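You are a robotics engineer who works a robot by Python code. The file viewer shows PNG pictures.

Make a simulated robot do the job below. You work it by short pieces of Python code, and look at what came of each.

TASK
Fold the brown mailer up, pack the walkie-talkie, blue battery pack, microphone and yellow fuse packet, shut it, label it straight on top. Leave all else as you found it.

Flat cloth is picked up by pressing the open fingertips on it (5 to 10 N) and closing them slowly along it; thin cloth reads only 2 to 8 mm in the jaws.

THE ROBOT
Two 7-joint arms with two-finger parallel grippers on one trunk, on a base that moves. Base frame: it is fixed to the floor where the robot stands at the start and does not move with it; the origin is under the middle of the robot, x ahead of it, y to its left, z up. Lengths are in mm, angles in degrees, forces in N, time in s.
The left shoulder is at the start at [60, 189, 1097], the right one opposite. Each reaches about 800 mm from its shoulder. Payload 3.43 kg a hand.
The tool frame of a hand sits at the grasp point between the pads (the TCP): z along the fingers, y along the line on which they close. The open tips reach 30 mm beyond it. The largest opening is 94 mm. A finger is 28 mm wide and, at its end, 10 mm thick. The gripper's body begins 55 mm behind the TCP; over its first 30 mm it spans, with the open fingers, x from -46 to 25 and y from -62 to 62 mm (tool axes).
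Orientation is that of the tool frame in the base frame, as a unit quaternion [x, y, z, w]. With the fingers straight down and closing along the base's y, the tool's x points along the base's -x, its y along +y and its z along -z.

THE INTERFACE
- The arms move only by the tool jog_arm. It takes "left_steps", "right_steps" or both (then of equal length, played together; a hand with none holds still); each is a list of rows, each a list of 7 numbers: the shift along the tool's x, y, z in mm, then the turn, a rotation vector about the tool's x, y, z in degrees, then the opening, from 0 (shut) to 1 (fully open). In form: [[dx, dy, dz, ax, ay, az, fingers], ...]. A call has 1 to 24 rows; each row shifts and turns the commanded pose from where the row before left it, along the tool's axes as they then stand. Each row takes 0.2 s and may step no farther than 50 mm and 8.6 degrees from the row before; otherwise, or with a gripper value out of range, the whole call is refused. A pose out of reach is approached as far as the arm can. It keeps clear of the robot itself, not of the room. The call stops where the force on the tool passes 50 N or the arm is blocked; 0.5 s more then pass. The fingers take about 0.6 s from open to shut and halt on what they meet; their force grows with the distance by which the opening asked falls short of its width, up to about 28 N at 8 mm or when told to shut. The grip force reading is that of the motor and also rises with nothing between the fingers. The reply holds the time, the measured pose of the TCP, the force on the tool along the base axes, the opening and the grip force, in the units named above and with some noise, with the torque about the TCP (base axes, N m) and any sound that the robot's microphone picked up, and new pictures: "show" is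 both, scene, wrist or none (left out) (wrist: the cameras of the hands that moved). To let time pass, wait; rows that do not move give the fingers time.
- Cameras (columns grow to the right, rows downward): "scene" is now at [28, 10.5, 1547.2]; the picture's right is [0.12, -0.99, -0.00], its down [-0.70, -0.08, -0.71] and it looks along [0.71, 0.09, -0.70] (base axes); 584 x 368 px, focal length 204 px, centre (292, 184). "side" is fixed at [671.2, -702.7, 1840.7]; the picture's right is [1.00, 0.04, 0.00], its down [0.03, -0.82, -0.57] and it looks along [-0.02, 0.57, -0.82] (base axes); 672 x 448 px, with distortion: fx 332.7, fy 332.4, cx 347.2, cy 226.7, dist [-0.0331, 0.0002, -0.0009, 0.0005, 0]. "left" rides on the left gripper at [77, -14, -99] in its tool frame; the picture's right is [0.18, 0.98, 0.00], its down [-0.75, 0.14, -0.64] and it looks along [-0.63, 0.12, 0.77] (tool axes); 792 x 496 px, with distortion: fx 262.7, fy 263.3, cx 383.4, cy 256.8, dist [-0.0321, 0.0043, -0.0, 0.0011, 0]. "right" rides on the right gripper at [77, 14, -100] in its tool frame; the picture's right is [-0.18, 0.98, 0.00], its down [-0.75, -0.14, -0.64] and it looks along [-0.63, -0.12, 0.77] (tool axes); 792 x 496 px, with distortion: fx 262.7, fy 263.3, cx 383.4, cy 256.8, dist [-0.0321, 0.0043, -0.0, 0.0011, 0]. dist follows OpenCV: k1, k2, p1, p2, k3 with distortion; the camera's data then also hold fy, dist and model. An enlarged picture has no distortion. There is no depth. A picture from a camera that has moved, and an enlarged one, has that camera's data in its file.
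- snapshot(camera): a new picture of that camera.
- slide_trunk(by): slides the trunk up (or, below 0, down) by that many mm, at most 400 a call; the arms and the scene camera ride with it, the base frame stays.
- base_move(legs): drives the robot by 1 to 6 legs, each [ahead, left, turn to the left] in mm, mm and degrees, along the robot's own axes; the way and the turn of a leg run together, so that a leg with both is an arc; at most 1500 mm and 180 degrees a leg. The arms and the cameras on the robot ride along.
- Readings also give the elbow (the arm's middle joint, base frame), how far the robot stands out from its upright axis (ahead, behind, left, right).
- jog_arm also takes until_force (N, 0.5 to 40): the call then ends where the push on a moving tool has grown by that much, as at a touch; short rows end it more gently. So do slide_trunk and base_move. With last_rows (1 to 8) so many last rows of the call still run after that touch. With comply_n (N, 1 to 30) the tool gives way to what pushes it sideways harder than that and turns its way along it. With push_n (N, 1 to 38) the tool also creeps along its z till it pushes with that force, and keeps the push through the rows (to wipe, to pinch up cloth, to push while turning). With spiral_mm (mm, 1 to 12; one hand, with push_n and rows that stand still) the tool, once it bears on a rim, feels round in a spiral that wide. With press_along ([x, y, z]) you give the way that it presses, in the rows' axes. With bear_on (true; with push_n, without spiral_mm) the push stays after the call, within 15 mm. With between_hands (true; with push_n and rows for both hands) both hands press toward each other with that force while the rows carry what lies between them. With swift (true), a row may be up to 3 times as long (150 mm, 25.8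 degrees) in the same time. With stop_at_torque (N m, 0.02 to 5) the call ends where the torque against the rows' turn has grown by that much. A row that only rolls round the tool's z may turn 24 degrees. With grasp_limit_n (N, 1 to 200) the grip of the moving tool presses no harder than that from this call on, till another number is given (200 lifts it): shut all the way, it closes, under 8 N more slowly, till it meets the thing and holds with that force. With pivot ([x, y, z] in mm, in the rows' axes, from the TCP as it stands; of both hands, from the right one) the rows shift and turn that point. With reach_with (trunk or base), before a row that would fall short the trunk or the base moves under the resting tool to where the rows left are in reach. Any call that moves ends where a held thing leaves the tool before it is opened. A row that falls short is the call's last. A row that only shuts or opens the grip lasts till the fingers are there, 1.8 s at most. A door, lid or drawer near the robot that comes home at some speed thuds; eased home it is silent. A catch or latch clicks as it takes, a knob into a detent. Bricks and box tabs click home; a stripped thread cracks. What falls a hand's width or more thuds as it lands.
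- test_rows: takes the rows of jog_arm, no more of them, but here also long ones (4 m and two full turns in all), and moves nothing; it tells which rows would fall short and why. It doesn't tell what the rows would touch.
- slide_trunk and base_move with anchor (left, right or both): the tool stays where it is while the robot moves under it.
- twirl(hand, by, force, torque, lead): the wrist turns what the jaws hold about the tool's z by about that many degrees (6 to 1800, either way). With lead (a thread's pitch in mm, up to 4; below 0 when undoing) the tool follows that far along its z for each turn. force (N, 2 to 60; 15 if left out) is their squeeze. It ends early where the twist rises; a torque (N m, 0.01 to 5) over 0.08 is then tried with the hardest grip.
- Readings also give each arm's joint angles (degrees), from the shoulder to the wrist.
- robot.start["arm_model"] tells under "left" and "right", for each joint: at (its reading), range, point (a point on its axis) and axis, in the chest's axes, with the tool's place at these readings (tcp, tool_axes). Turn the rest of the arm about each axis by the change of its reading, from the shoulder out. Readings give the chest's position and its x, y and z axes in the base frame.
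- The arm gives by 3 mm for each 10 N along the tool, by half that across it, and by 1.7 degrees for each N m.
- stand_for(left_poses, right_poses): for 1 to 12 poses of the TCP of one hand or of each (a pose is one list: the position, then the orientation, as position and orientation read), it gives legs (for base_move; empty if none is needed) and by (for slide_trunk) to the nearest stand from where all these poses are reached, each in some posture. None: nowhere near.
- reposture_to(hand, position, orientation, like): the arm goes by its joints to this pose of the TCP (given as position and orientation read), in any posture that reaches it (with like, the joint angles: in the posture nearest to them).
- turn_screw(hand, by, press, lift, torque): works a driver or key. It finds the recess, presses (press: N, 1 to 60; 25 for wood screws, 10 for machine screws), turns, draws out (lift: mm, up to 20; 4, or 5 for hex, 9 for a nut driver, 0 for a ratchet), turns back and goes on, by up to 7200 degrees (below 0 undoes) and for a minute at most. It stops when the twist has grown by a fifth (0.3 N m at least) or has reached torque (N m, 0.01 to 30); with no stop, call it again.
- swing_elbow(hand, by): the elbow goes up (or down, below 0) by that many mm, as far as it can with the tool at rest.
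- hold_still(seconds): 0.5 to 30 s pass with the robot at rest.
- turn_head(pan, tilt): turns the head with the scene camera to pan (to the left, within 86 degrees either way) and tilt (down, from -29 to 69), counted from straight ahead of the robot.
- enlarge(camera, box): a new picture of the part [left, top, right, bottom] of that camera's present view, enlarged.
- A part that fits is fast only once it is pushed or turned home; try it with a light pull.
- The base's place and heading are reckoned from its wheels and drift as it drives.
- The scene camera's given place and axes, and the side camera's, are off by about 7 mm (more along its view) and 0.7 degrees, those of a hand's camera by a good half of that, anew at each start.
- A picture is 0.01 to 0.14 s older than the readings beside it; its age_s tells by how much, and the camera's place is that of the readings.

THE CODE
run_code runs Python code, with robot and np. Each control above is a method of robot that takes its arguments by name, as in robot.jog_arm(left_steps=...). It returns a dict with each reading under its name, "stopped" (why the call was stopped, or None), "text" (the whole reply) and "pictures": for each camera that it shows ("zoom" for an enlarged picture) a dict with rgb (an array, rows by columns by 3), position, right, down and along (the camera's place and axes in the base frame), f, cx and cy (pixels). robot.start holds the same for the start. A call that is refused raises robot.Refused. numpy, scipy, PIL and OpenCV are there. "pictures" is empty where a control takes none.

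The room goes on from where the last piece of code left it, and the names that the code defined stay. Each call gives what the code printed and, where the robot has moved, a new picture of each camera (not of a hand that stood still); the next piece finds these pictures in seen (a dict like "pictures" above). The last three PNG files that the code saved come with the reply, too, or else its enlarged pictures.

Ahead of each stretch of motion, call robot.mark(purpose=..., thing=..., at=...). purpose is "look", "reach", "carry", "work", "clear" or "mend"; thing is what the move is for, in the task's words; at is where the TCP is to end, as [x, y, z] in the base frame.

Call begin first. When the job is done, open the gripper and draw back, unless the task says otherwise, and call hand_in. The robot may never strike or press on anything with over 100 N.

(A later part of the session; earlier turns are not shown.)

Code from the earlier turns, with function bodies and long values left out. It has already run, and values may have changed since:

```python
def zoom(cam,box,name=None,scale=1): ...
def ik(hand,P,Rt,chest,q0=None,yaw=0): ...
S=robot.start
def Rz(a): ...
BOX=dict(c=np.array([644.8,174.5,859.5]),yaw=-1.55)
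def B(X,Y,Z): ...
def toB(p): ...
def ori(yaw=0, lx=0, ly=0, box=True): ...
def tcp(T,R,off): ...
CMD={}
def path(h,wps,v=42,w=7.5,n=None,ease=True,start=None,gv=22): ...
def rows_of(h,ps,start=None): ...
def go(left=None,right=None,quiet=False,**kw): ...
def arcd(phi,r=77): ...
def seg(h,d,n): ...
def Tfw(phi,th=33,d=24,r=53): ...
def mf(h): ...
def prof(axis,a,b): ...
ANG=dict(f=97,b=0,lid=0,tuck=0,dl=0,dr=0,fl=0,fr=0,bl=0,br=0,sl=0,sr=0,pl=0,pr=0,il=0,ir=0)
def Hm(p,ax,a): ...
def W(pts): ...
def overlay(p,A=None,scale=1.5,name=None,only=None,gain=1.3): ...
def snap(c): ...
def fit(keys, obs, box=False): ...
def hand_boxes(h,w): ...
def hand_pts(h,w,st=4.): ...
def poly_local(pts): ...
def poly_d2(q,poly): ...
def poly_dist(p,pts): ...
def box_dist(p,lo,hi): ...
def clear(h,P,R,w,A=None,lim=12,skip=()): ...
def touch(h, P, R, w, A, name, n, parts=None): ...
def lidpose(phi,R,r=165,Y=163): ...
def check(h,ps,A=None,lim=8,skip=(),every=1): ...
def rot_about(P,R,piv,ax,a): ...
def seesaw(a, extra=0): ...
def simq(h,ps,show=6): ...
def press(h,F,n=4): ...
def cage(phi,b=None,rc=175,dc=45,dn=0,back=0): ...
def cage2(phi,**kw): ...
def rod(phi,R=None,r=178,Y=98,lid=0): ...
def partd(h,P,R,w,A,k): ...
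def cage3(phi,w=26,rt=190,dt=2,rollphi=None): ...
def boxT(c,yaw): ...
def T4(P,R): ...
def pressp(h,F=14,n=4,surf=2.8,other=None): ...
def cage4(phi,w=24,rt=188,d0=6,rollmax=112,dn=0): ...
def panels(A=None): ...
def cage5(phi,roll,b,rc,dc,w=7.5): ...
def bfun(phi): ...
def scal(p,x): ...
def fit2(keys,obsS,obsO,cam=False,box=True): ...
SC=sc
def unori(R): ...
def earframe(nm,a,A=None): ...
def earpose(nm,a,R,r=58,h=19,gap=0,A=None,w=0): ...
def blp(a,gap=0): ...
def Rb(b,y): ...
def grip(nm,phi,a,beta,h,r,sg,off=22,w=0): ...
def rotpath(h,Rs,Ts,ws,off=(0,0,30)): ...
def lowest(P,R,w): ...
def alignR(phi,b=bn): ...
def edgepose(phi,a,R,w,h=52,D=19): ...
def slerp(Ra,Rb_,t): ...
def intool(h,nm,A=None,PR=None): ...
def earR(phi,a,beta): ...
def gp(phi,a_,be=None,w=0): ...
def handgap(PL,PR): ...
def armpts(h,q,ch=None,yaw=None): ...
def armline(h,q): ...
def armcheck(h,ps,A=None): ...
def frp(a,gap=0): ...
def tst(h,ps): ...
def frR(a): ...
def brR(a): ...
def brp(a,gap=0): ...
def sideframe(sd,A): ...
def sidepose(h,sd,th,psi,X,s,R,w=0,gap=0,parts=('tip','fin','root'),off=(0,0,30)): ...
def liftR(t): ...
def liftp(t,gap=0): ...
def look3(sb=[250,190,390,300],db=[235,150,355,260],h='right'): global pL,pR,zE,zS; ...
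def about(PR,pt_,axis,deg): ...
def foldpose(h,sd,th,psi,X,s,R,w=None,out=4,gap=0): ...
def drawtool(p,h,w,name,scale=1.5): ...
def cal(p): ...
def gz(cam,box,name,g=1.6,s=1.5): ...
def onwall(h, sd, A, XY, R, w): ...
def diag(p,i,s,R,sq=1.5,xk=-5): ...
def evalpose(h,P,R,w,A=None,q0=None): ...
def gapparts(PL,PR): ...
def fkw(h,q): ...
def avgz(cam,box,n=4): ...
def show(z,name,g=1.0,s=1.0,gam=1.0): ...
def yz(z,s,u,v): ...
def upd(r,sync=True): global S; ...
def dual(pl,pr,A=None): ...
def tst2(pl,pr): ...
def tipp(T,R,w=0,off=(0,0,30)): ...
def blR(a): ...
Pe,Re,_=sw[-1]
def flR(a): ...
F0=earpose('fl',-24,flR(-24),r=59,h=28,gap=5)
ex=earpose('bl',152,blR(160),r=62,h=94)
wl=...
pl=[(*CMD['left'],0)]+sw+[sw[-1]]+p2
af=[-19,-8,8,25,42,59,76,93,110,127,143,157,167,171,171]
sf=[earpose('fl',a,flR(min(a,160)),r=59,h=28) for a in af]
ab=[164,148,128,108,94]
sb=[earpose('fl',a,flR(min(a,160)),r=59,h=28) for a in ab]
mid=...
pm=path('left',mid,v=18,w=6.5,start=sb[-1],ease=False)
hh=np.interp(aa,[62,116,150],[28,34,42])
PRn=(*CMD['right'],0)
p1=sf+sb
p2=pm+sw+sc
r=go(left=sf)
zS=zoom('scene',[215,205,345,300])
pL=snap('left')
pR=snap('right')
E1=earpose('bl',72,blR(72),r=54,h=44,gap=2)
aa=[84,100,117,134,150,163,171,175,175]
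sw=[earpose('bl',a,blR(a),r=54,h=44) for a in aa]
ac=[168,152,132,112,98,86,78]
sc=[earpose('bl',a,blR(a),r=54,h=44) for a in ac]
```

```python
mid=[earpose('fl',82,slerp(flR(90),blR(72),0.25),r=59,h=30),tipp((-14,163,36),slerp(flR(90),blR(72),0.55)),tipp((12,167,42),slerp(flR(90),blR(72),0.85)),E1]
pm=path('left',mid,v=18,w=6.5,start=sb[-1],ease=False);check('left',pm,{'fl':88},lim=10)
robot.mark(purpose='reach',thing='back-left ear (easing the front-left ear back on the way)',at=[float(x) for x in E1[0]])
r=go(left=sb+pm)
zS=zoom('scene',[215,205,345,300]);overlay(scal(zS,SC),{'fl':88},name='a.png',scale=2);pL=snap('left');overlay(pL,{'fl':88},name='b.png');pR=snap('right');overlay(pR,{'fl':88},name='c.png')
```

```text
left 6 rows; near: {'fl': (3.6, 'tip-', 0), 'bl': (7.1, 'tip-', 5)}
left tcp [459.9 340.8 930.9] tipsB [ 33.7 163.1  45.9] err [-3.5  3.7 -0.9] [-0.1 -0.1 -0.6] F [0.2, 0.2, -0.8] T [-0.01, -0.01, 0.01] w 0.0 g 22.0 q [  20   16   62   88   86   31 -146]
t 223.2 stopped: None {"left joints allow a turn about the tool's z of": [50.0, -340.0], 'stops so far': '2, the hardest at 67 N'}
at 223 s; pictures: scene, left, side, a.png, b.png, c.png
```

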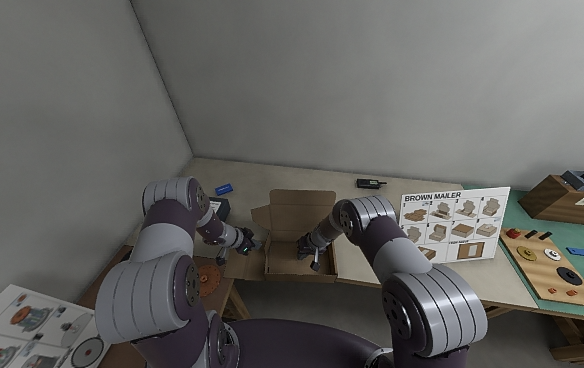

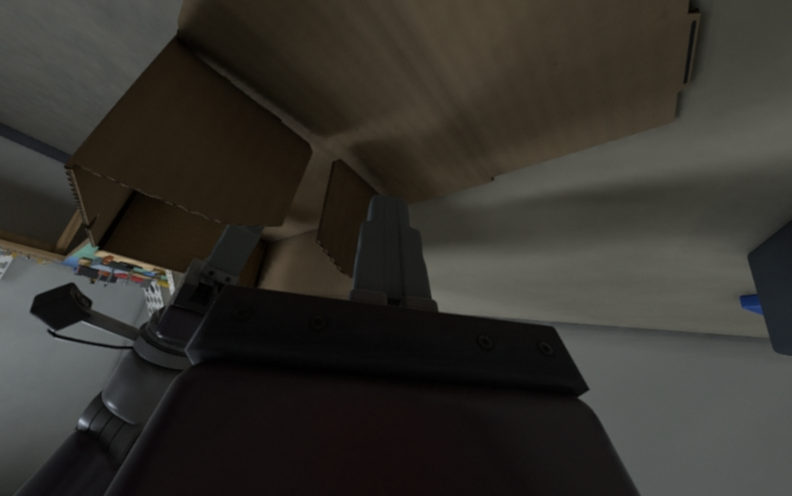

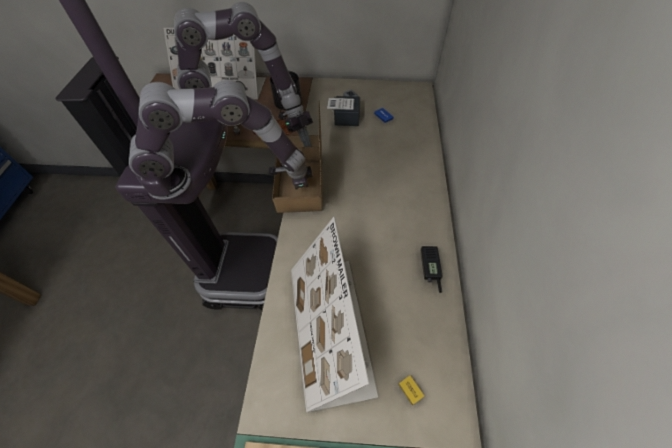

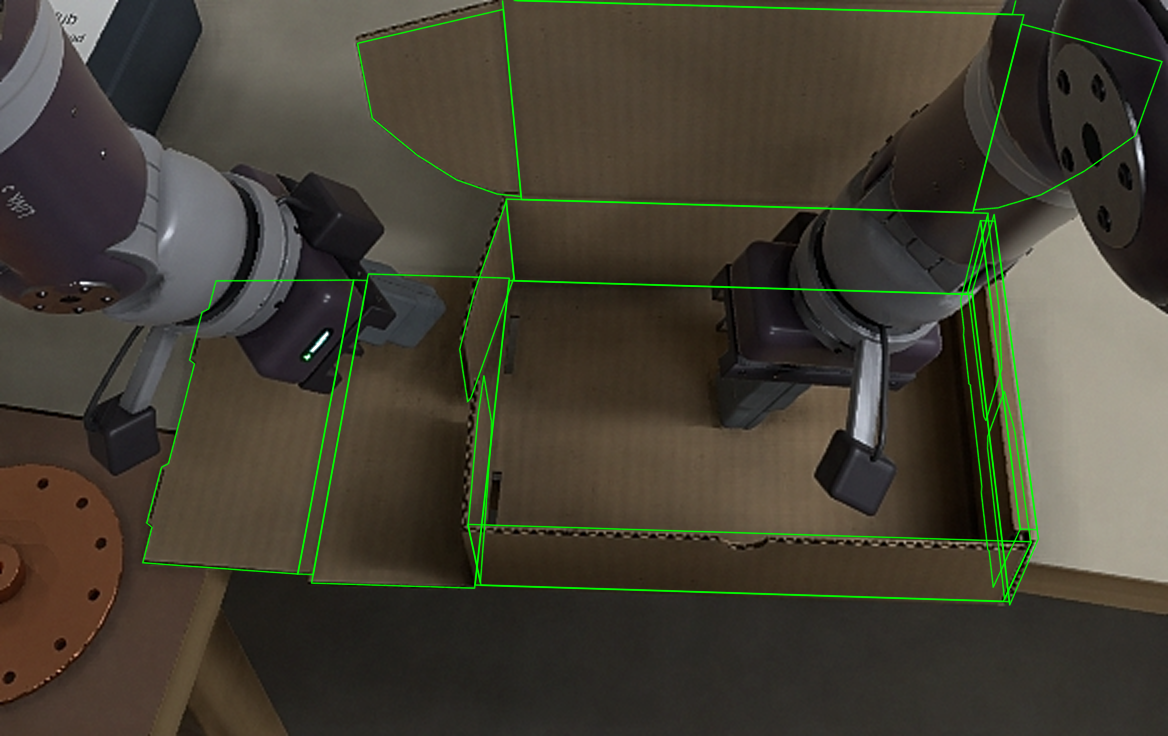

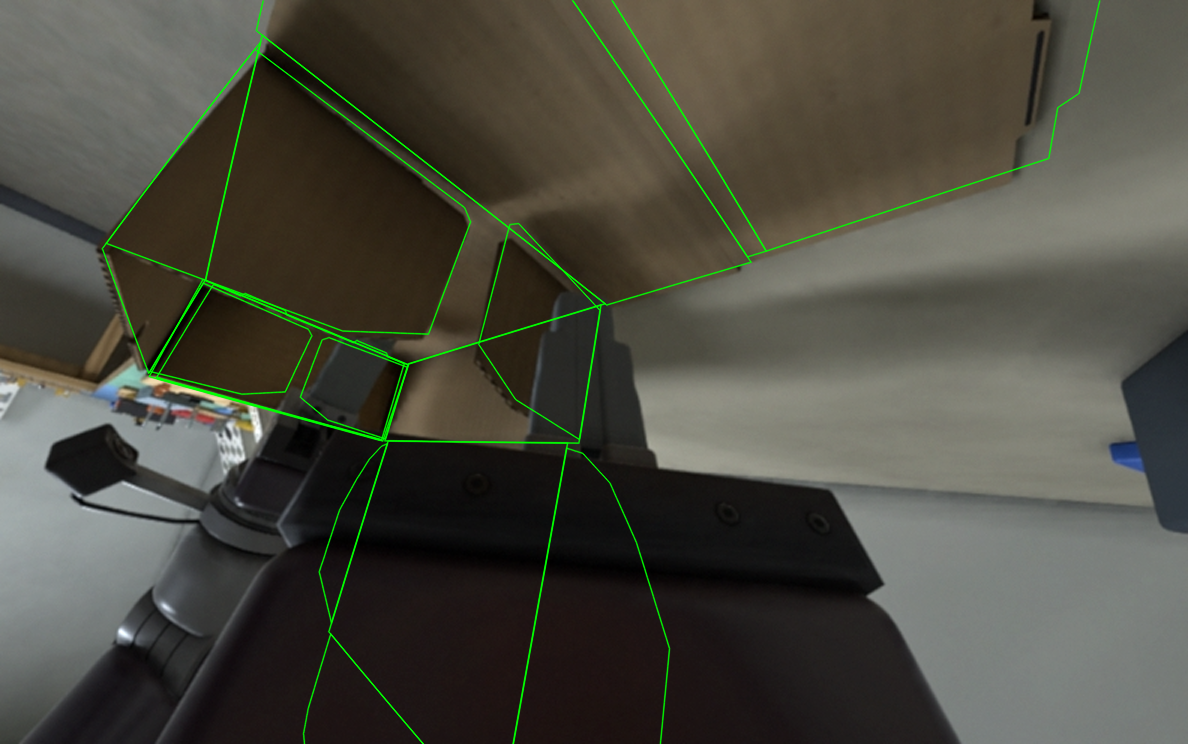

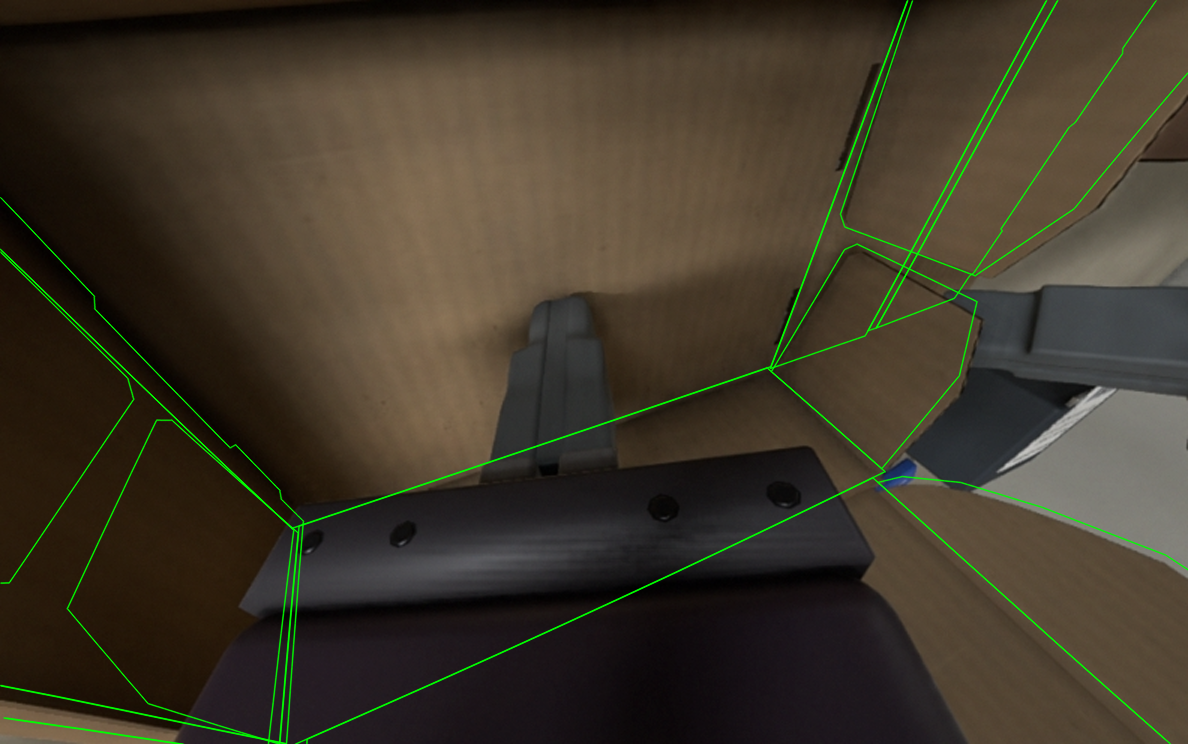

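```python
ANG['fl']=84
aa=[82,98,115,132,148,162,171,177,177];sw=[earpose('bl',a,blR(a),r=54,h=44) for a in aa]
robot.mark(purpose='work',thing='back-left ear: fold it in',at=[float(x) for x in sw[-1][0]])
r=go(left=sw)
zS=zoom('scene',[215,205,345,300]);overlay(scal(zS,SC),{'bl':173},name='a.png',scale=2);pL=snap('left');overlay(pL,{'bl':173},name='b.png');pR=snap('right');overlay(pR,{'bl':173},name='c.png')
```

```text
left tcp [491.5 251.3 933. ] tipsB [61.3 75.7 47.8] err [-2.4  2.8  1.9] [0.1 0.1 0. ] F [0.1, 0.7, -0.1] T [-0.02, 0.02, 0.04] w 0.0 g 22.3 q [  -4    2   81   78  128   17 -151]
t 225.3 stopped: None {"left joints allow a turn about the tool's z of": [40.0, -350.0], 'stops so far': '2, the hardest at 67 N'}
at 225 s; pictures: scene, left, side, a.png, b.png, c.png
```

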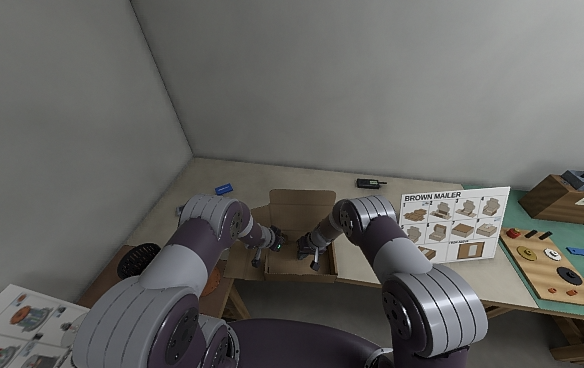

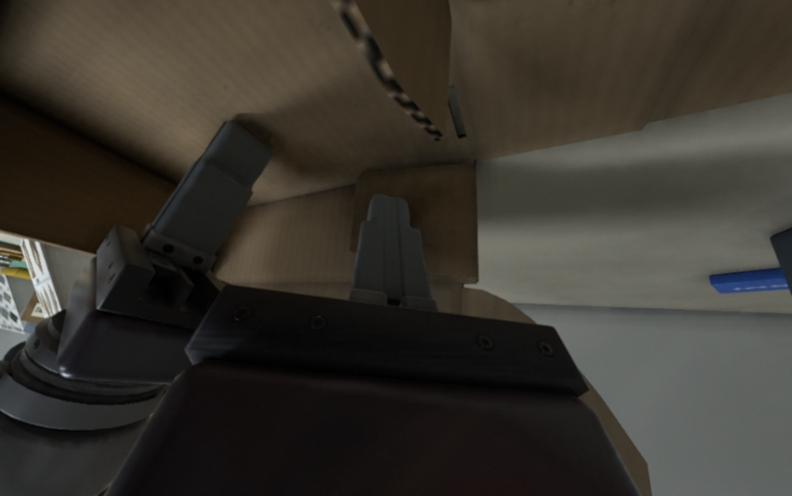

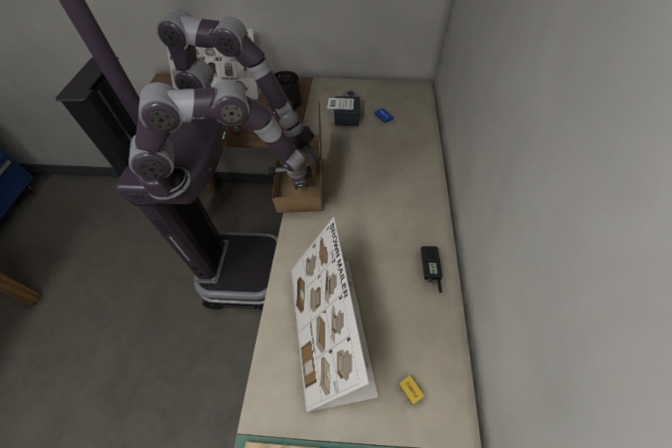

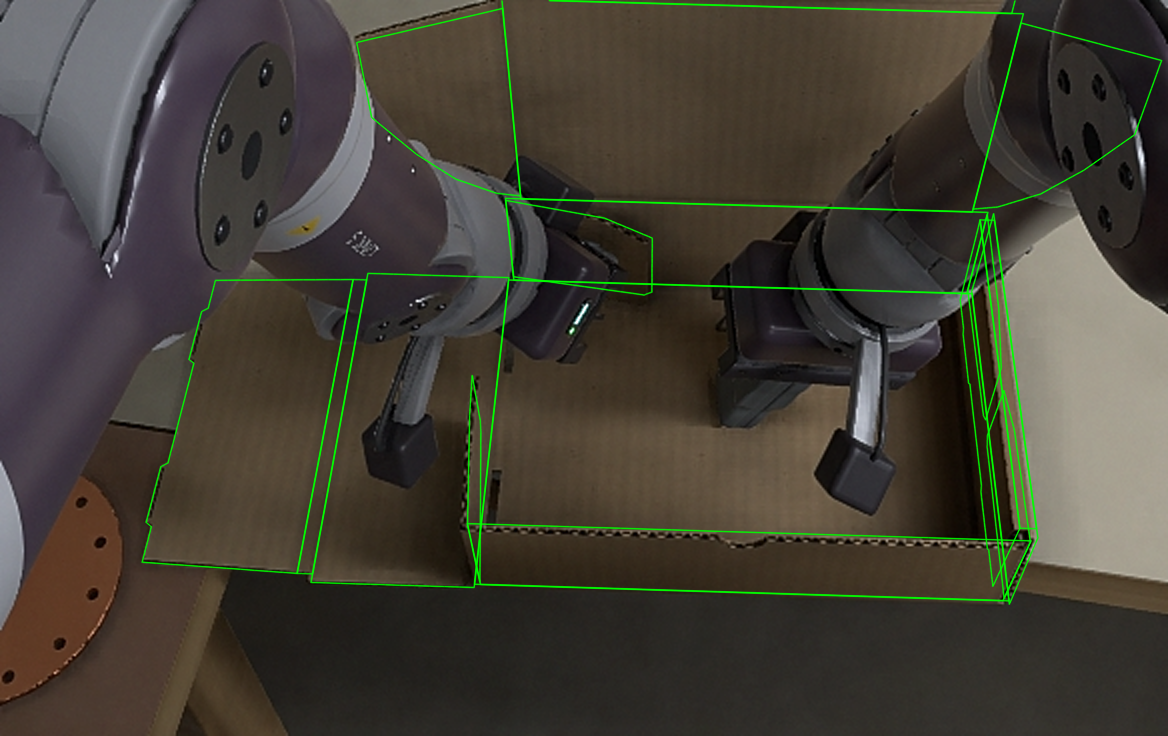

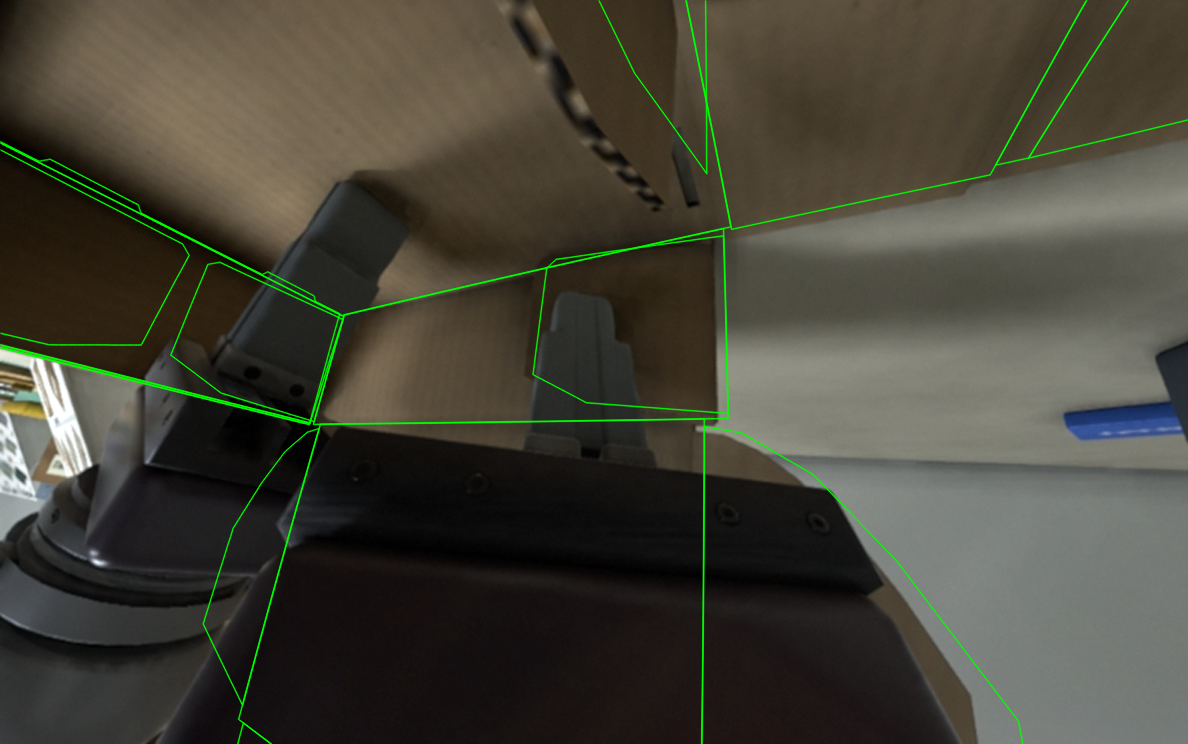

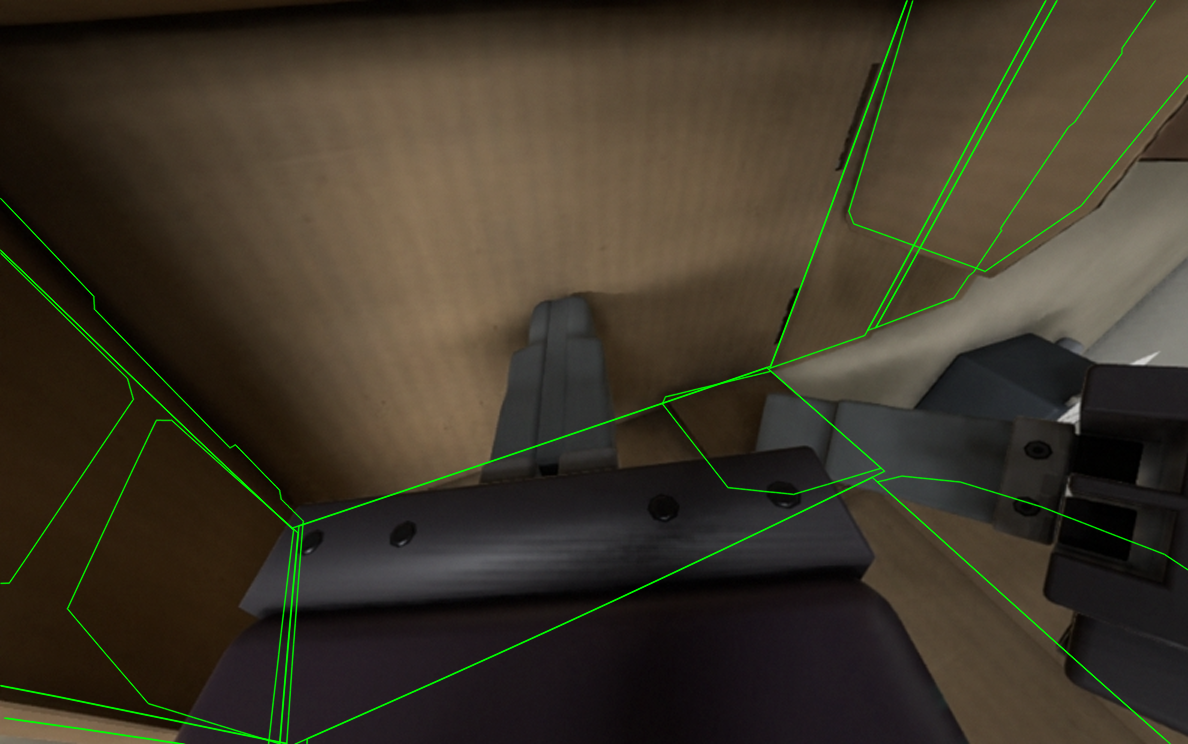

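```python
ANG['bl']=84
def liftpose(th,rad,X,R,gap=0,w=0):
    A={'sl':th,'pl':0,'il':0};o,e,n=sideframe('l',A);T=o+(rad-86.1)*e+[X,0,0]-n*12
    P=tcp(B(*T),R,(0,0,30));P=touch('left',P,R,w,A,['sl','pl','il'],n,('tip','fin','root'))
    return P-Rz(BOX['yaw'])@n*gap,R,w
def tipsB(p): return toB(p[0]+30*p[1][:,2]).round(1)
Ra=ori(-10,-38,12)
for X in(-70,-66):
    H=liftpose(0,60,X,Ra,gap=5);print(tipsB(H),H[0].round(),clear('left',*H,lim=30))
H=liftpose(0,60,-69,Ra,gap=5);Hout=(H[0]+Rz(BOX['yaw'])@[-32,0,8],Ra,0)
ac=[179,179,170,152,132,112,98,86];sc=[earpose('bl',a,blR(a),r=54,h=44) for a in ac]
wl=[tipp((22,166,46),ori(-48,-19,26)),tipp((-30,180,44),ori(-32,-26,20)),tipp((-92,186,30),ori(-16,-35,14)),(Hout[0]+Rz(BOX['yaw'])@[-5,0,20],Ra,0),Hout,H]
pa=path('left',wl,v=30,w=7,start=sc[-1]);print([tipsB(p) for p in pa])
check('left',pa,lim=20);dual(sc+pa,[(*CMD['right'],0)]);simq('left',sc+pa);print(len(sc+pa),tst('left',sc+pa))
ths=[0,5,11,18,26,34,42,50,58,66]
LP=[liftpose(t,np.interp(t,[0,40,66],[60,62,85]),np.interp(t,[0,45,66],[-69,-69,-58]),ori(-10+10*t/66,np.interp(t,[0,40,66],[-38,-38,-26]),np.interp(t,[0,5,50,66],[12,14,48,48]))) for t in ths]
print([tipsB(p) for p in LP]);check('left',LP,[{'sl':t} for t in ths],lim=25);simq('left',sc+pa+LP,12)
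```

```text
[-70.  188.6 -44. ] [345. 347. 839.] {'sl': (2.4, 'fin+'), 'pl': (5.6, 'fin+'), 'il': (7.5, 'fin+')}
[-66.  188.6 -48.9] [349. 347. 834.] {'sl': (2.6, 'fin+'), 'pl': (5.2, 'fin+'), 'il': (6.7, 'fin+')}
[array([ 25.8, 156.6,  46.4]), array([ 12.6, 168.5,  45.6]), array([ -8.4, 174.1,  44.8]), array([-29.5, 179.9,  44. ]), array([-54.1, 182.2,  38.5]), array([-78.9, 184.6,  32.9]), array([-95.7, 186.7,  17.4]), array([-103.6,  188.1,   -9.2]), array([-101.2,  188.6,  -36.4]), array([-80. , 188.6, -42.6]), array([-69. , 188.6, -45.4])]
left 11 rows; near: {'bl': (8.4, 'tip-', 0), 'sl': (2.7, 'fin+', 10), 'pl': (5.4, 'fin+', 10), 'il': (7.3, 'fin+', 10)}
  arms, hands, L-lid, R-lid, R-sign [128.  42.  74.  34. 237.] [0 0 1 0 2]
    0 [  -4    4   81   76  128   17 -151    0]
    4 [   4    2   78   85  117   23 -152    0]
    7 [  16   12   67   89   94   29 -148    0]
    11 [  22  -10   87   96  118   29 -161    0]
    14 [  29  -12   94  106  137   40 -171   27]
    18 [  22   15   94   86  149   48 -171   32]
    max step [15.6 13.6  8.1  6.9 21.6 10.3  8.2] max err 43.4
19 left hand would fall short: row 14, 15, 16, 17 (row 14: joint 2, 3, 7 at its end (1 is at the shoulder); short by 14.0 mm and 3.0 degrees; the last po
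[array([-69. , 188.6, -40.4]), array([-69. , 192.2, -34. ]), array([-69. , 195.8, -27.1]), array([-69. , 198.8, -17.6]), array([-69., 198.,  -1.]), array([-69. , 194.8,  13.5]), array([-69. , 189.2,  29.4]), array([-66.4, 183.8,  47.5]), array([-62.2, 180.6,  60.8]), array([-58. , 175.1,  73.8])]
left 10 rows; near: {'sl': (-0.8, 'fin-', 1), 'pl': (-0.2, 'fin-', 4), 'il': (-0.1, 'fin-', 5), 'table': (9.4, 'body', 2)}
    0 [  -4    4   81   76  128   17 -151    0]
    3 [  -1    1   81   81  125   20 -153    0]
    5 [  10    5   74   88  107   26 -151    0]
    8 [  18   11   67   90   94   29 -149    0]
    10 [  21   -1   79   93  109   28 -157    0]
    13 [  27  -17   94  105  135   37 -171   13]
    15 [  29   -1   94  100  141   44 -171   39]
    18 [  22   15   94   86  149   48 -171   32]
    20 [  27   12   94   88  145   48 -171   25]
    23 [  46   16   88   92  119   53 -162    0]
    25 [  52    7   94   87   98   54 -137    1]
    28 [  45   15   68  102   87   53 -117    0]
    max step [15.6 13.6 14.2  9.  21.6 10.3 16.4] max err 43.4
at 225 s; pictures: scene, side
```

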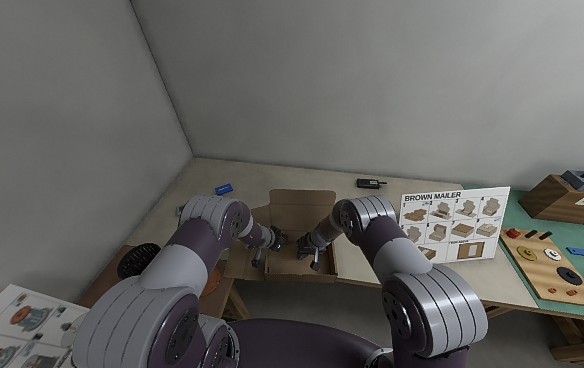

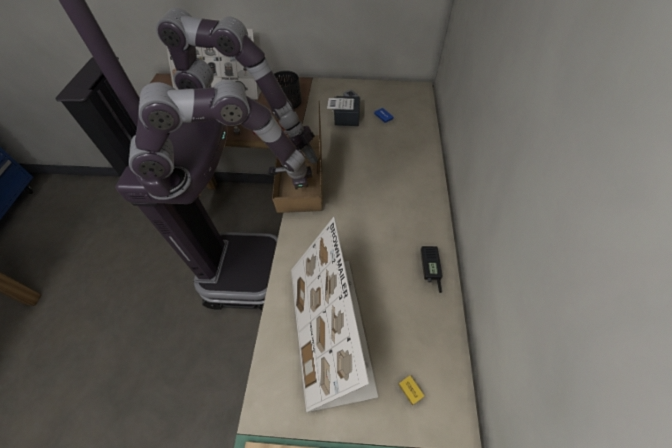

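```python
ch=np.array(S['chest position']);hd=S['robot x, y, heading'][2];print(armpts('left',S['left_joint angles']).round())
for yaw in(0,30,60):
  for lx in(-25,-32,-38):
    for ly in(10,22):
        R=ori(yaw,lx,ly);H=liftpose(0,62,-80,R,gap=4);Ho=H[0]+Rz(BOX['yaw'])@[-24,0,4]
        q,e=ik('left',H[0],R,ch,[25,0,70,105,115,35,-130],yaw=hd);q2,e2=ik('left',Ho,R,ch,q,yaw=hd)
        print(yaw,lx,ly,tipsB(H),q.round(),round(e),q2.round(),round(e2),{k:v for k,v in clear('left',*H,lim=25).items() if k not in('sl','pl','il')})
```

```text
[[ 108.  325. 1108.]
 [ 108.  325. 1208.]
 [ 115.  325. 1367.]
 [ 276.  313. 1351.]
 [ 337.  308. 1280.]
 [ 396.  304. 1106.]
 [ 429.  285. 1047.]]
0 -25 10 [-80.  190.6 -44.4] [  18.    8.   94.   89.  156.   37. -168.] 0 [  21.    8.   94.   94.  156.   41. -171.] 2 {}
0 -25 22 [-80.  190.6 -45. ] [  33.   15.   91.   85.  127.   39. -153.] 0 [  37.   12.   94.   88.  127.   39. -157.] 0 {'table': (1.1, 'body')}
0 -32 10 [-80.  190.6 -37.1] [  19.   11.   94.   92.  158.   48. -171.] 5 [  19.   10.   94.   97.  159.   50. -171.] 14 {}
0 -32 22 [-80.  190.6 -38.1] [  36.   15.   94.   86.  133.   47. -161.] 0 [  42.   15.   94.   91.  131.   49. -167.] 0 {'table': (7.3, 'body')}
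0 -38 10 [-80.  190.6 -32. ] [  19.   12.   94.   93.  160.   54. -171.] 16 [  19.   10.   94.   98.  160.   54. -171.] 25 {}
0 -38 22 [-80.  190.6 -33.3] [  39.   18.   94.   87.  134.   54. -167.] 5 [  46.   18.   94.   91.  130.   54. -171.] 7 {'table': (11.3, 'body')}
30 -25 10 [-80.  190.6 -55.7] [  18.   16.   90.   89.  158.   40. -140.] 0 [  21.   14.   92.   93.  158.   43. -143.] 0 {}
30 -25 22 [-80.  190.6 -53.7] [  33.   23.   84.   88.  131.   41. -128.] 0 [  37.   21.   87.   91.  131.   42. -133.] 0 {'table': (-6.0, 'body')}
30 -32 10 [-80.  190.6 -44.9] [  20.   15.   94.   90.  159.   50. -144.] 0 [  23.   15.   94.   95.  158.   54. -147.] 1 {}
30 -32 22 [-80.  190.6 -43.6] [  36.   21.   90.   88.  134.   49. -134.] 0 [  42.   19.   92.   91.  132.   50. -139.] 0 {'table': (-0.8, 'body')}
30 -38 10 [-80.  190.6 -38.2] [  22.   15.   94.   91.  158.   54. -145.] 13 [  29.   13.   94.   96.  153.   54. -148.] 19 {}
30 -38 22 [-80.  190.6 -37.3] [  39.   19.   94.   86.  134.   54. -137.] 5 [  47.   19.   94.   90.  129.   54. -142.] 7 {'table': (1.2, 'body')}
60 -25 10 [-80.  190.6 -53.9] [  18.   19.   85.   92.  158.   42. -111.] 0 [  21.   17.   88.   96.  158.   45. -114.] 0 {}
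60 -25 22 [-80.  190.6 -44. ] [  33.   26.   78.   95.  133.   43. -101.] 0 [  37.   24.   80.   97.  133.   44. -105.] 0 {'table': (14.7, 'body')}
60 -32 10 [-80.  190.6 -43.2] [  20.   17.   90.   93.  160.   52. -114.] 0 [  23.   14.   94.   95.  158.   54. -117.] 1 {}
60 -32 22 [-80.  190.6 -37. ] [  36.   24.   84.   93.  136.   51. -106.] 0 [  42.   22.   86.   96.  134.   52. -111.] 0 {'table': (24.6, 'motor')}
60 -38 10 [-80.  190.6 -36.4] [  22.   14.   94.   92.  158.   54. -115.] 12 [  28.   13.   94.   96.  153.   54. -118.] 19 {}
60 -38 22 [-80.  190.6 -33.5] [  39.   18.   94.   87.  134.   54. -107.] 5 [  47.   18.   94.   91.  129.   54. -112.] 7 {'table': (23.1, 'motor')}
at 225 s; pictures: none, as the robot has not moved
```

```python
Ra=ori(6,-30,17)
H=liftpose(0,56,-82,Ra,gap=7);Hout=(H[0]+Rz(BOX['yaw'])@[-14,0,14],Ra,0)
wl=[tipp((22,166,46),ori(-48,-18,26)),tipp((-30,178,44),ori(-28,-20,22)),tipp((-88,183,32),ori(-6,-25,19)),tipp((-108,184,8),ori(2,-28,18)),Hout,H]
pa=path('left',wl,v=28,w=7,start=sc[-1]);print([tipsB(p) for p in pa])
check('left',pa,lim=20);print(len(sc+pa),tst('left',sc+pa))
ths=[0,4,9,15,22,30,38,46,54,62,70]
def LR(t): return ori(6-6*t/70,np.interp(t,[0,15,30,46,70],[-30,-28,-23,-18,-12]),np.interp(t,[0,4,15,30,46,70],[17,18,25,35,44,44]))
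def LPose(t): return liftpose(t,np.interp(t,[0,38,54,70],[56,58,66,88]),np.interp(t,[0,22,38,54,70],[-82,-80,-74,-66,-56]),LR(t))
LP=[LPose(t) for t in ths]
print([tipsB(p) for p in LP]);check('left',LP,[{'sl':t} for t in ths],lim=25);simq('left',sc+pa+LP,15);dual(sc+pa+LP,[(*CMD['right'],0)])
```

```text
[array([ 26.1, 155.9,  46.5]), array([ 15. , 167.6,  45.7]), array([ -2.9, 171.7,  45.1]), array([-20.8, 175.9,  44.4]), array([-38.5, 178.7,  42.2]), array([-56.2, 180.1,  38.6]), array([-73.9, 181.7,  34.9]), array([-91.3, 183.2,  28. ]), array([-107.4,  184. ,    8.7]), array([-99.8, 184.4, -16. ]), array([-89.5, 184.6, -33.7]), array([-82. , 184.6, -41.2])]
left 12 rows; near: {'bl': (7.8, 'tip-', 0), 'sl': (3.0, 'fin-', 11), 'pl': (11.8, 'fin+', 11), 'il': (13.5, 'fin+', 11)}
20 left hand would fall short: row 17, 18 (row 17: the arm would meet the robot's body; short by 7.0 mm and 2.0 degrees; another posture of the arm reach
[array([-82. , 184.6, -34.2]), array([-81.6, 187.2, -30.3]), array([-81.2, 190.1, -26.1]), array([-80.6, 193. , -19.4]), array([-80. , 194.6,  -9.3]), array([-77. , 193.7,   3.7]), array([-74. , 190.1,  16.9]), array([-70. , 182.8,  35.3]), array([-66. , 177.6,  47.3]), array([-61. , 175.4,  63.7]), array([-56. , 169.7,  80.1])]
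left 11 rows; near: {'sl': (-1.2, 'fin-', 1), 'pl': (0.0, 'fin-', 7), 'il': (-1.3, 'body', 8), 'table': (17.9, 'body', 3)}
    0 [  -4    4   81   76  128   17 -151    0]
    2 [  -4    1   83   77  129   17 -152    0]
    4 [   4    2   78   85  117   23 -152    0]
    6 [  13    9   70   89  100   28 -150    0]
    9 [  20   10   67   92   94   28 -147    0]
    11 [  22    2   73   97  104   27 -147    0]
    13 [  25   -6   82  102  116   29 -149    0]
    15 [  29  -12   91  105  128   34 -152    0]
    17 [  30    5   94   98  142   45 -161    0]
    19 [  27   13   94   89  145   46 -159    0]
    21 [  29   11   92   92  141   45 -158    0]
    24 [  42   19   77   96  113   42 -143    0]
    26 [  44   26   64  100   92   43 -124    0]
    28 [  41   25   56  104   82   45 -112    0]
    30 [  37   22   49  108   75   45 -101    0]
    max step [ 5.9 10.8  7.8  6.4 11.9  6.8  9.9] max err 0.0
  arms, hands, L-lid, R-lid, R-sign [128.  42.  74.  34. 237.] [0 0 1 0 2]
at 225 s; pictures: scene, side
```

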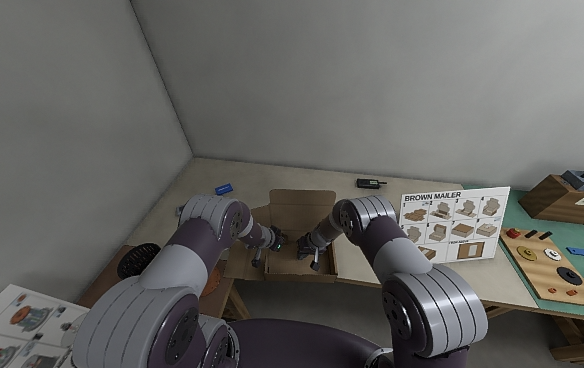

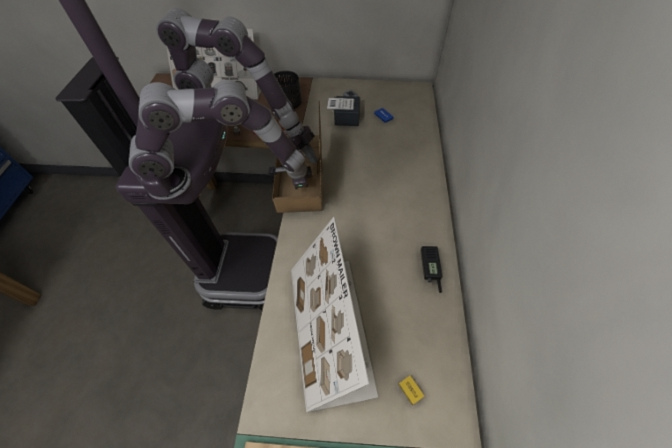

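```python
def simq2(h,ps,dch,q0=None,show=8):
    q=np.array(S[h+'_joint angles'] if q0 is None else q0,float);ch=np.array(S['chest position'])+dch;out=[]
    for P,R,w in ps:
        q,e=ik(h,P,R,ch,q,yaw=S['robot x, y, heading'][2]);out.append(np.r_[q,e])
    out=np.array(out)
    for i in np.unique(np.linspace(0,len(ps)-1,show).round().astype(int)): print('   ',i,out[i].round().astype(int))
    print('    max err',out[:,7].max().round(1));return out
Ra=ori(6,-35,15)
H=liftpose(0,58,-80,Ra,gap=7);Hout=(H[0]+Rz(BOX['yaw'])@[-18,0,14],Ra,0)
def LR(t): return ori(np.interp(t,[0,60,90],[6,6,0]),np.interp(t,[0,30,54,70,90],[-35,-35,-32,-24,-8]),np.interp(t,[0,4,15,30,46,70,90],[15,16,23,34,44,47,42]))
def LPose(t): return liftpose(t,np.interp(t,[0,38,54,70,90],[58,62,76,100,124]),np.interp(t,[0,22,38,54,70,90],[-80,-78,-74,-68,-58,-44]),LR(t))
ths=[0,4,9,15,22,30,38,46,54,62,70,77,83,88,90]
LP=[LPose(t) for t in ths];print([tipsB(p) for p in LP])
for t,p in zip(ths,LP):
    PN=panels({'sl':t});pts=hand_pts('left',0);print(t,{k:round(float(min(poly_dist((pts[k]@p[1].T+p[0]-BOX['c'])@Rz(BOX['yaw']),PN[n]).min() for n in('sl','il'))),1) for k in('body','motor','wrist')},end='; ')
print();check('left',LP,[{'sl':t} for t in ths],lim=25)
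for d in([-70,0,0],[-70,0,60]):
    print(d);simq2('left',[Hout,H]+LP,d,[25,5,70,100,120,40,-150])
    Rq=ori(24,-3,-40);simq2('right',[(*CMD['right'],0),tipp((30,122,84),Rq)],d,show=2)
```

```text
[array([-80. , 186.6, -32.3]), array([-79.6, 189.2, -28.4]), array([-79.2, 192.3, -24.2]), array([-78.6, 195. , -16.1]), array([-78. , 196.7,  -6. ]), array([-76. , 194.5,   9.6]), array([-74. , 190.4,  23. ]), array([-71. , 187.3,  40.7]), array([-68. , 184.4,  54.8]), array([-63. , 182.3,  72.5]), array([-58. , 175.6,  90.7]), array([-53.1, 165.3, 104.2]), array([-48.9, 154.2, 114.7]), array([-45.4, 143.4, 122.6]), array([-44. , 138.7, 125.4])]
0 {'body': 47.0, 'motor': 64.0, 'wrist': 95.3}; 4 {'body': 42.8, 'motor': 60.1, 'wrist': 90.5}; 9 {'body': 36.9, 'motor': 51.3, 'wrist': 81.3}; 15 {'body': 33.9, 'motor': 40.9, 'wrist': 71.5}; 22 {'body': 31.3, 'motor': 27.9, 'wrist': 60.2}; 30 {'body': 28.2, 'motor': 20.4, 'wrist': 53.4}; 38 {'body': 23.7, 'motor': 15.4, 'wrist': 49.4}; 46 {'body': 18.6, 'motor': 17.3, 'wrist': 51.9}; 54 {'body': 14.0, 'motor': 26.4, 'wrist': 57.8}; 62 {'body': 20.6, 'motor': 39.6, 'wrist': 67.6}; 70 {'body': 32.9, 'motor': 56.1, 'wrist': 79.9}; 77 {'body': 41.2, 'motor': 64.3, 'wrist': 88.2}; 83 {'body': 49.3, 'motor': 71.5, 'wrist': 96.3}; 88 {'body': 56.4, 'motor': 76.6, 'wrist': 103.4}; 90 {'body': 59.4, 'motor': 78.4, 'wrist': 106.3}; 
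left 15 rows; near: {'sl': (-1.1, 'fin-', 3), 'pl': (-0.0, 'fin-', 5), 'il': (0.0, 'fin-', 6), 'table': (20.0, 'body', 4)}
[-70, 0, 0]
    0 [  18   17   86   90  154   49 -158    0]
    2 [  17   20   84   86  154   47 -156    0]
    5 [  26   21   80   89  137   48 -148    0]
    7 [  34   24   73   92  119   51 -135    0]
    9 [  38   24   68   94  105   54 -120    0]
    11 [  36   21   60   98   95   52 -108    0]
    14 [ 27  20  45 101  75  47 -83   0]
    16 [ 22  21  40 100  67  47 -73   0]
    max err 0.0
    0 [-17  47  40  62  44  31 -35   0]
    1 [-24  43  42  54  62  42 -53   0]
    max err 0.0
[-70, 0, 60]
    0 [  18   35   85   77  156   52 -160    0]
    2 [  17   38   82   74  156   50 -158    0]
    5 [  26   38   79   77  139   50 -151    0]
    7 [  34   39   73   80  122   53 -138    0]
    9 [  38   32   78   75  105   54 -120    0]
    11 [  36   28   72   80   96   52 -109    0]
    14 [ 27  24  58  86  78  47 -87   0]
    16 [ 22  25  53  87  70  46 -78   0]
    max err 0.0
    0 [-17  57  39  56  48  29 -39   0]
    1 [-24  53  42  47  65  41 -58   0]
    max err 0.0
at 225 s; pictures: none, as the robot has not moved
```

```python
def plan_hook(yaw,al,ly0,rad=56):
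    Ra=ori(yaw,-al,ly0);H=liftpose(0,rad,-81,Ra,gap=9);u=-Ra[:,2]
    wl=[tipp((22,166,46),ori(-48,-18,26)),tipp((-30,178,44),ori((yaw-48)/2,-20,23)),tipp((-88,186,32),ori(yaw-8,-al+6,ly0+2)),(H[0]+u*58+Rz(BOX['yaw'])@[-1,0,0],ori(yaw-2,-al+2,ly0),0),(H[0]+u*30,Ra,0),H]
    pa=path('left',wl,v=28,w=7,start=sc[-1])
    def LR(t): return ori(np.interp(t,[0,60,90],[yaw,yaw,0]),np.interp(t,[0,30,54,70,90],[-al,-al,-31,-24,-8]),np.interp(t,[0,4,15,30,46,70,90],[ly0,ly0+1,24,33,42,46,42]))
    def LPose(t): return liftpose(t,np.interp(t,[0,38,54,70,90],[rad,62,78,102,124]),np.interp(t,[0,22,38,54,70,90],[-81,-79,-75,-70,-59,-44]),LR(t))
    return pa,LPose
for yaw,al,ly0 in((6,30,17),(15,29,19),(25,30,16)):
    pa,LPose=plan_hook(yaw,al,ly0);LP=[LPose(t) for t in ths]
    print(yaw,al,ly0);check('left',pa,lim=15);check('left',LP,[{'sl':t} for t in ths],lim=15)
    print(' body gap',min(poly_dist((np.vstack([hand_pts('left',0)[k] for k in('body','motor')])@p[1].T+p[0]-BOX['c'])@Rz(BOX['yaw']),panels({'sl':t})['il']).min() for t,p in zip(ths,LP)).round(1))
    print(robot.test_rows(left_steps=rows_of('left',(sc[3::2]+pa[1:6:2]+pa[6:]+LP)[:24]))['text'][:260])
```

```text
6 30 17
left 13 rows; near: {'bl': (7.7, 'tip-', 0), 'sl': (3.8, 'fin-', 11), 'pl': (12.6, 'tip+', 10), 'il': (14.4, 'fin+', 11)}
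left 15 rows; near: {'sl': (-1.1, 'fin-', 3), 'pl': (-0.0, 'fin-', 5), 'il': (-0.4, 'fin-', 6)}
 body gap 10.5
every row is in reach
15 29 19
left 14 rows; near: {'bl': (8.1, 'tip-', 0), 'sl': (3.6, 'fin-', 12), 'pl': (13.1, 'fin-', 13), 'table': (8.3, 'body', 13)}
left 15 rows; near: {'sl': (-1.3, 'fin-', 3), 'pl': (0.0, 'fin-', 4), 'il': (-0.4, 'fin-', 7)}
 body gap 9.4
every row is in reach
25 30 16
left 16 rows; near: {'bl': (7.7, 'tip-', 0), 'sl': (3.9, 'fin-', 14), 'pl': (14.6, 'tip-', 13)}
left 15 rows; near: {'sl': (-1.3, 'fin-', 2), 'pl': (-0.5, 'fin-', 4), 'il': (-0.1, 'fin-', 5)}
 body gap 10.0
left hand would fall short: row 14, 15, 16, 17 (row 14: the arm would meet the robot's body; short by 11.0 mm and 1.0 degrees; another posture of the arm reaches the last pose; with reach_with the robot looks for a place from which the rows are in reach)
at 225 s; pictures: scene, side
```

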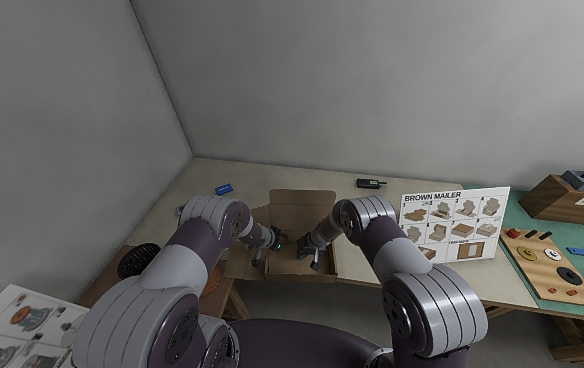

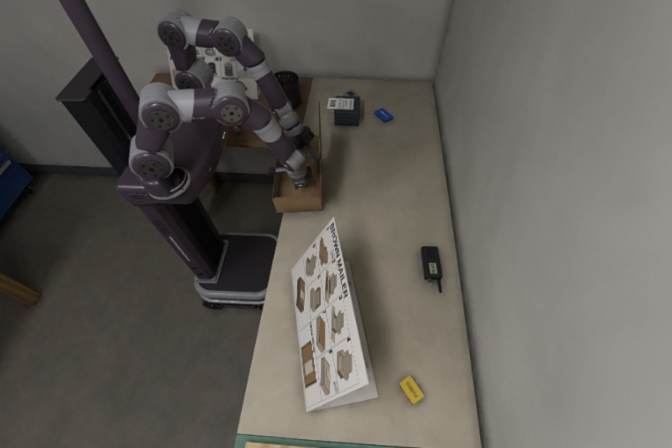

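```python
pa,LPose=plan_hook(6,30,17)
print(tst('left',sc+pa))
robot.mark(purpose='reach',thing='front edge of the left side panel (easing the back-left ear back on the way)',at=[float(x) for x in pa[-1][0]])
r=go(left=sc+pa)
zS=zoom('scene',[195,205,325,310]);overlay(scal(zS,SC),name='a.png',scale=2);pL=snap('left');overlay(pL,name='b.png');pR=snap('right');overlay(pR,name='c.png')
```

```text
every row is in reach
>>> 229.8 {'left hand out of reach, approached as far as the arm can': "row 20 (row 20: the arm would meet the robot's body; short by 21.0 mm and 0.0 degrees)"}
left tcp [319.6 352.1 866.2] tipsB [-98.4 193.7 -18.4] err [-18.2   7.5  26.4] [-0.1 -0.2 -0.1] F [0.1, 0.0, -0.3] T [0.01, -0.03, -0.01] w 0.0 g 22.5 q [  34    3   95   97  138   44 -160]
t 229.8 stopped: None {'left hand out of reach, approached as far as the arm can': "row 20 (row 20: the arm would meet the robot's body; short by 21.0 mm and 0.0 degrees)", "left joints allow a turn about the tool's z of": [10.0, -340.0], 'stops so far': '2, the hardest at 67 N'}
at 230 s; pictures: scene, left, side, a.png, b.png, c.png
```

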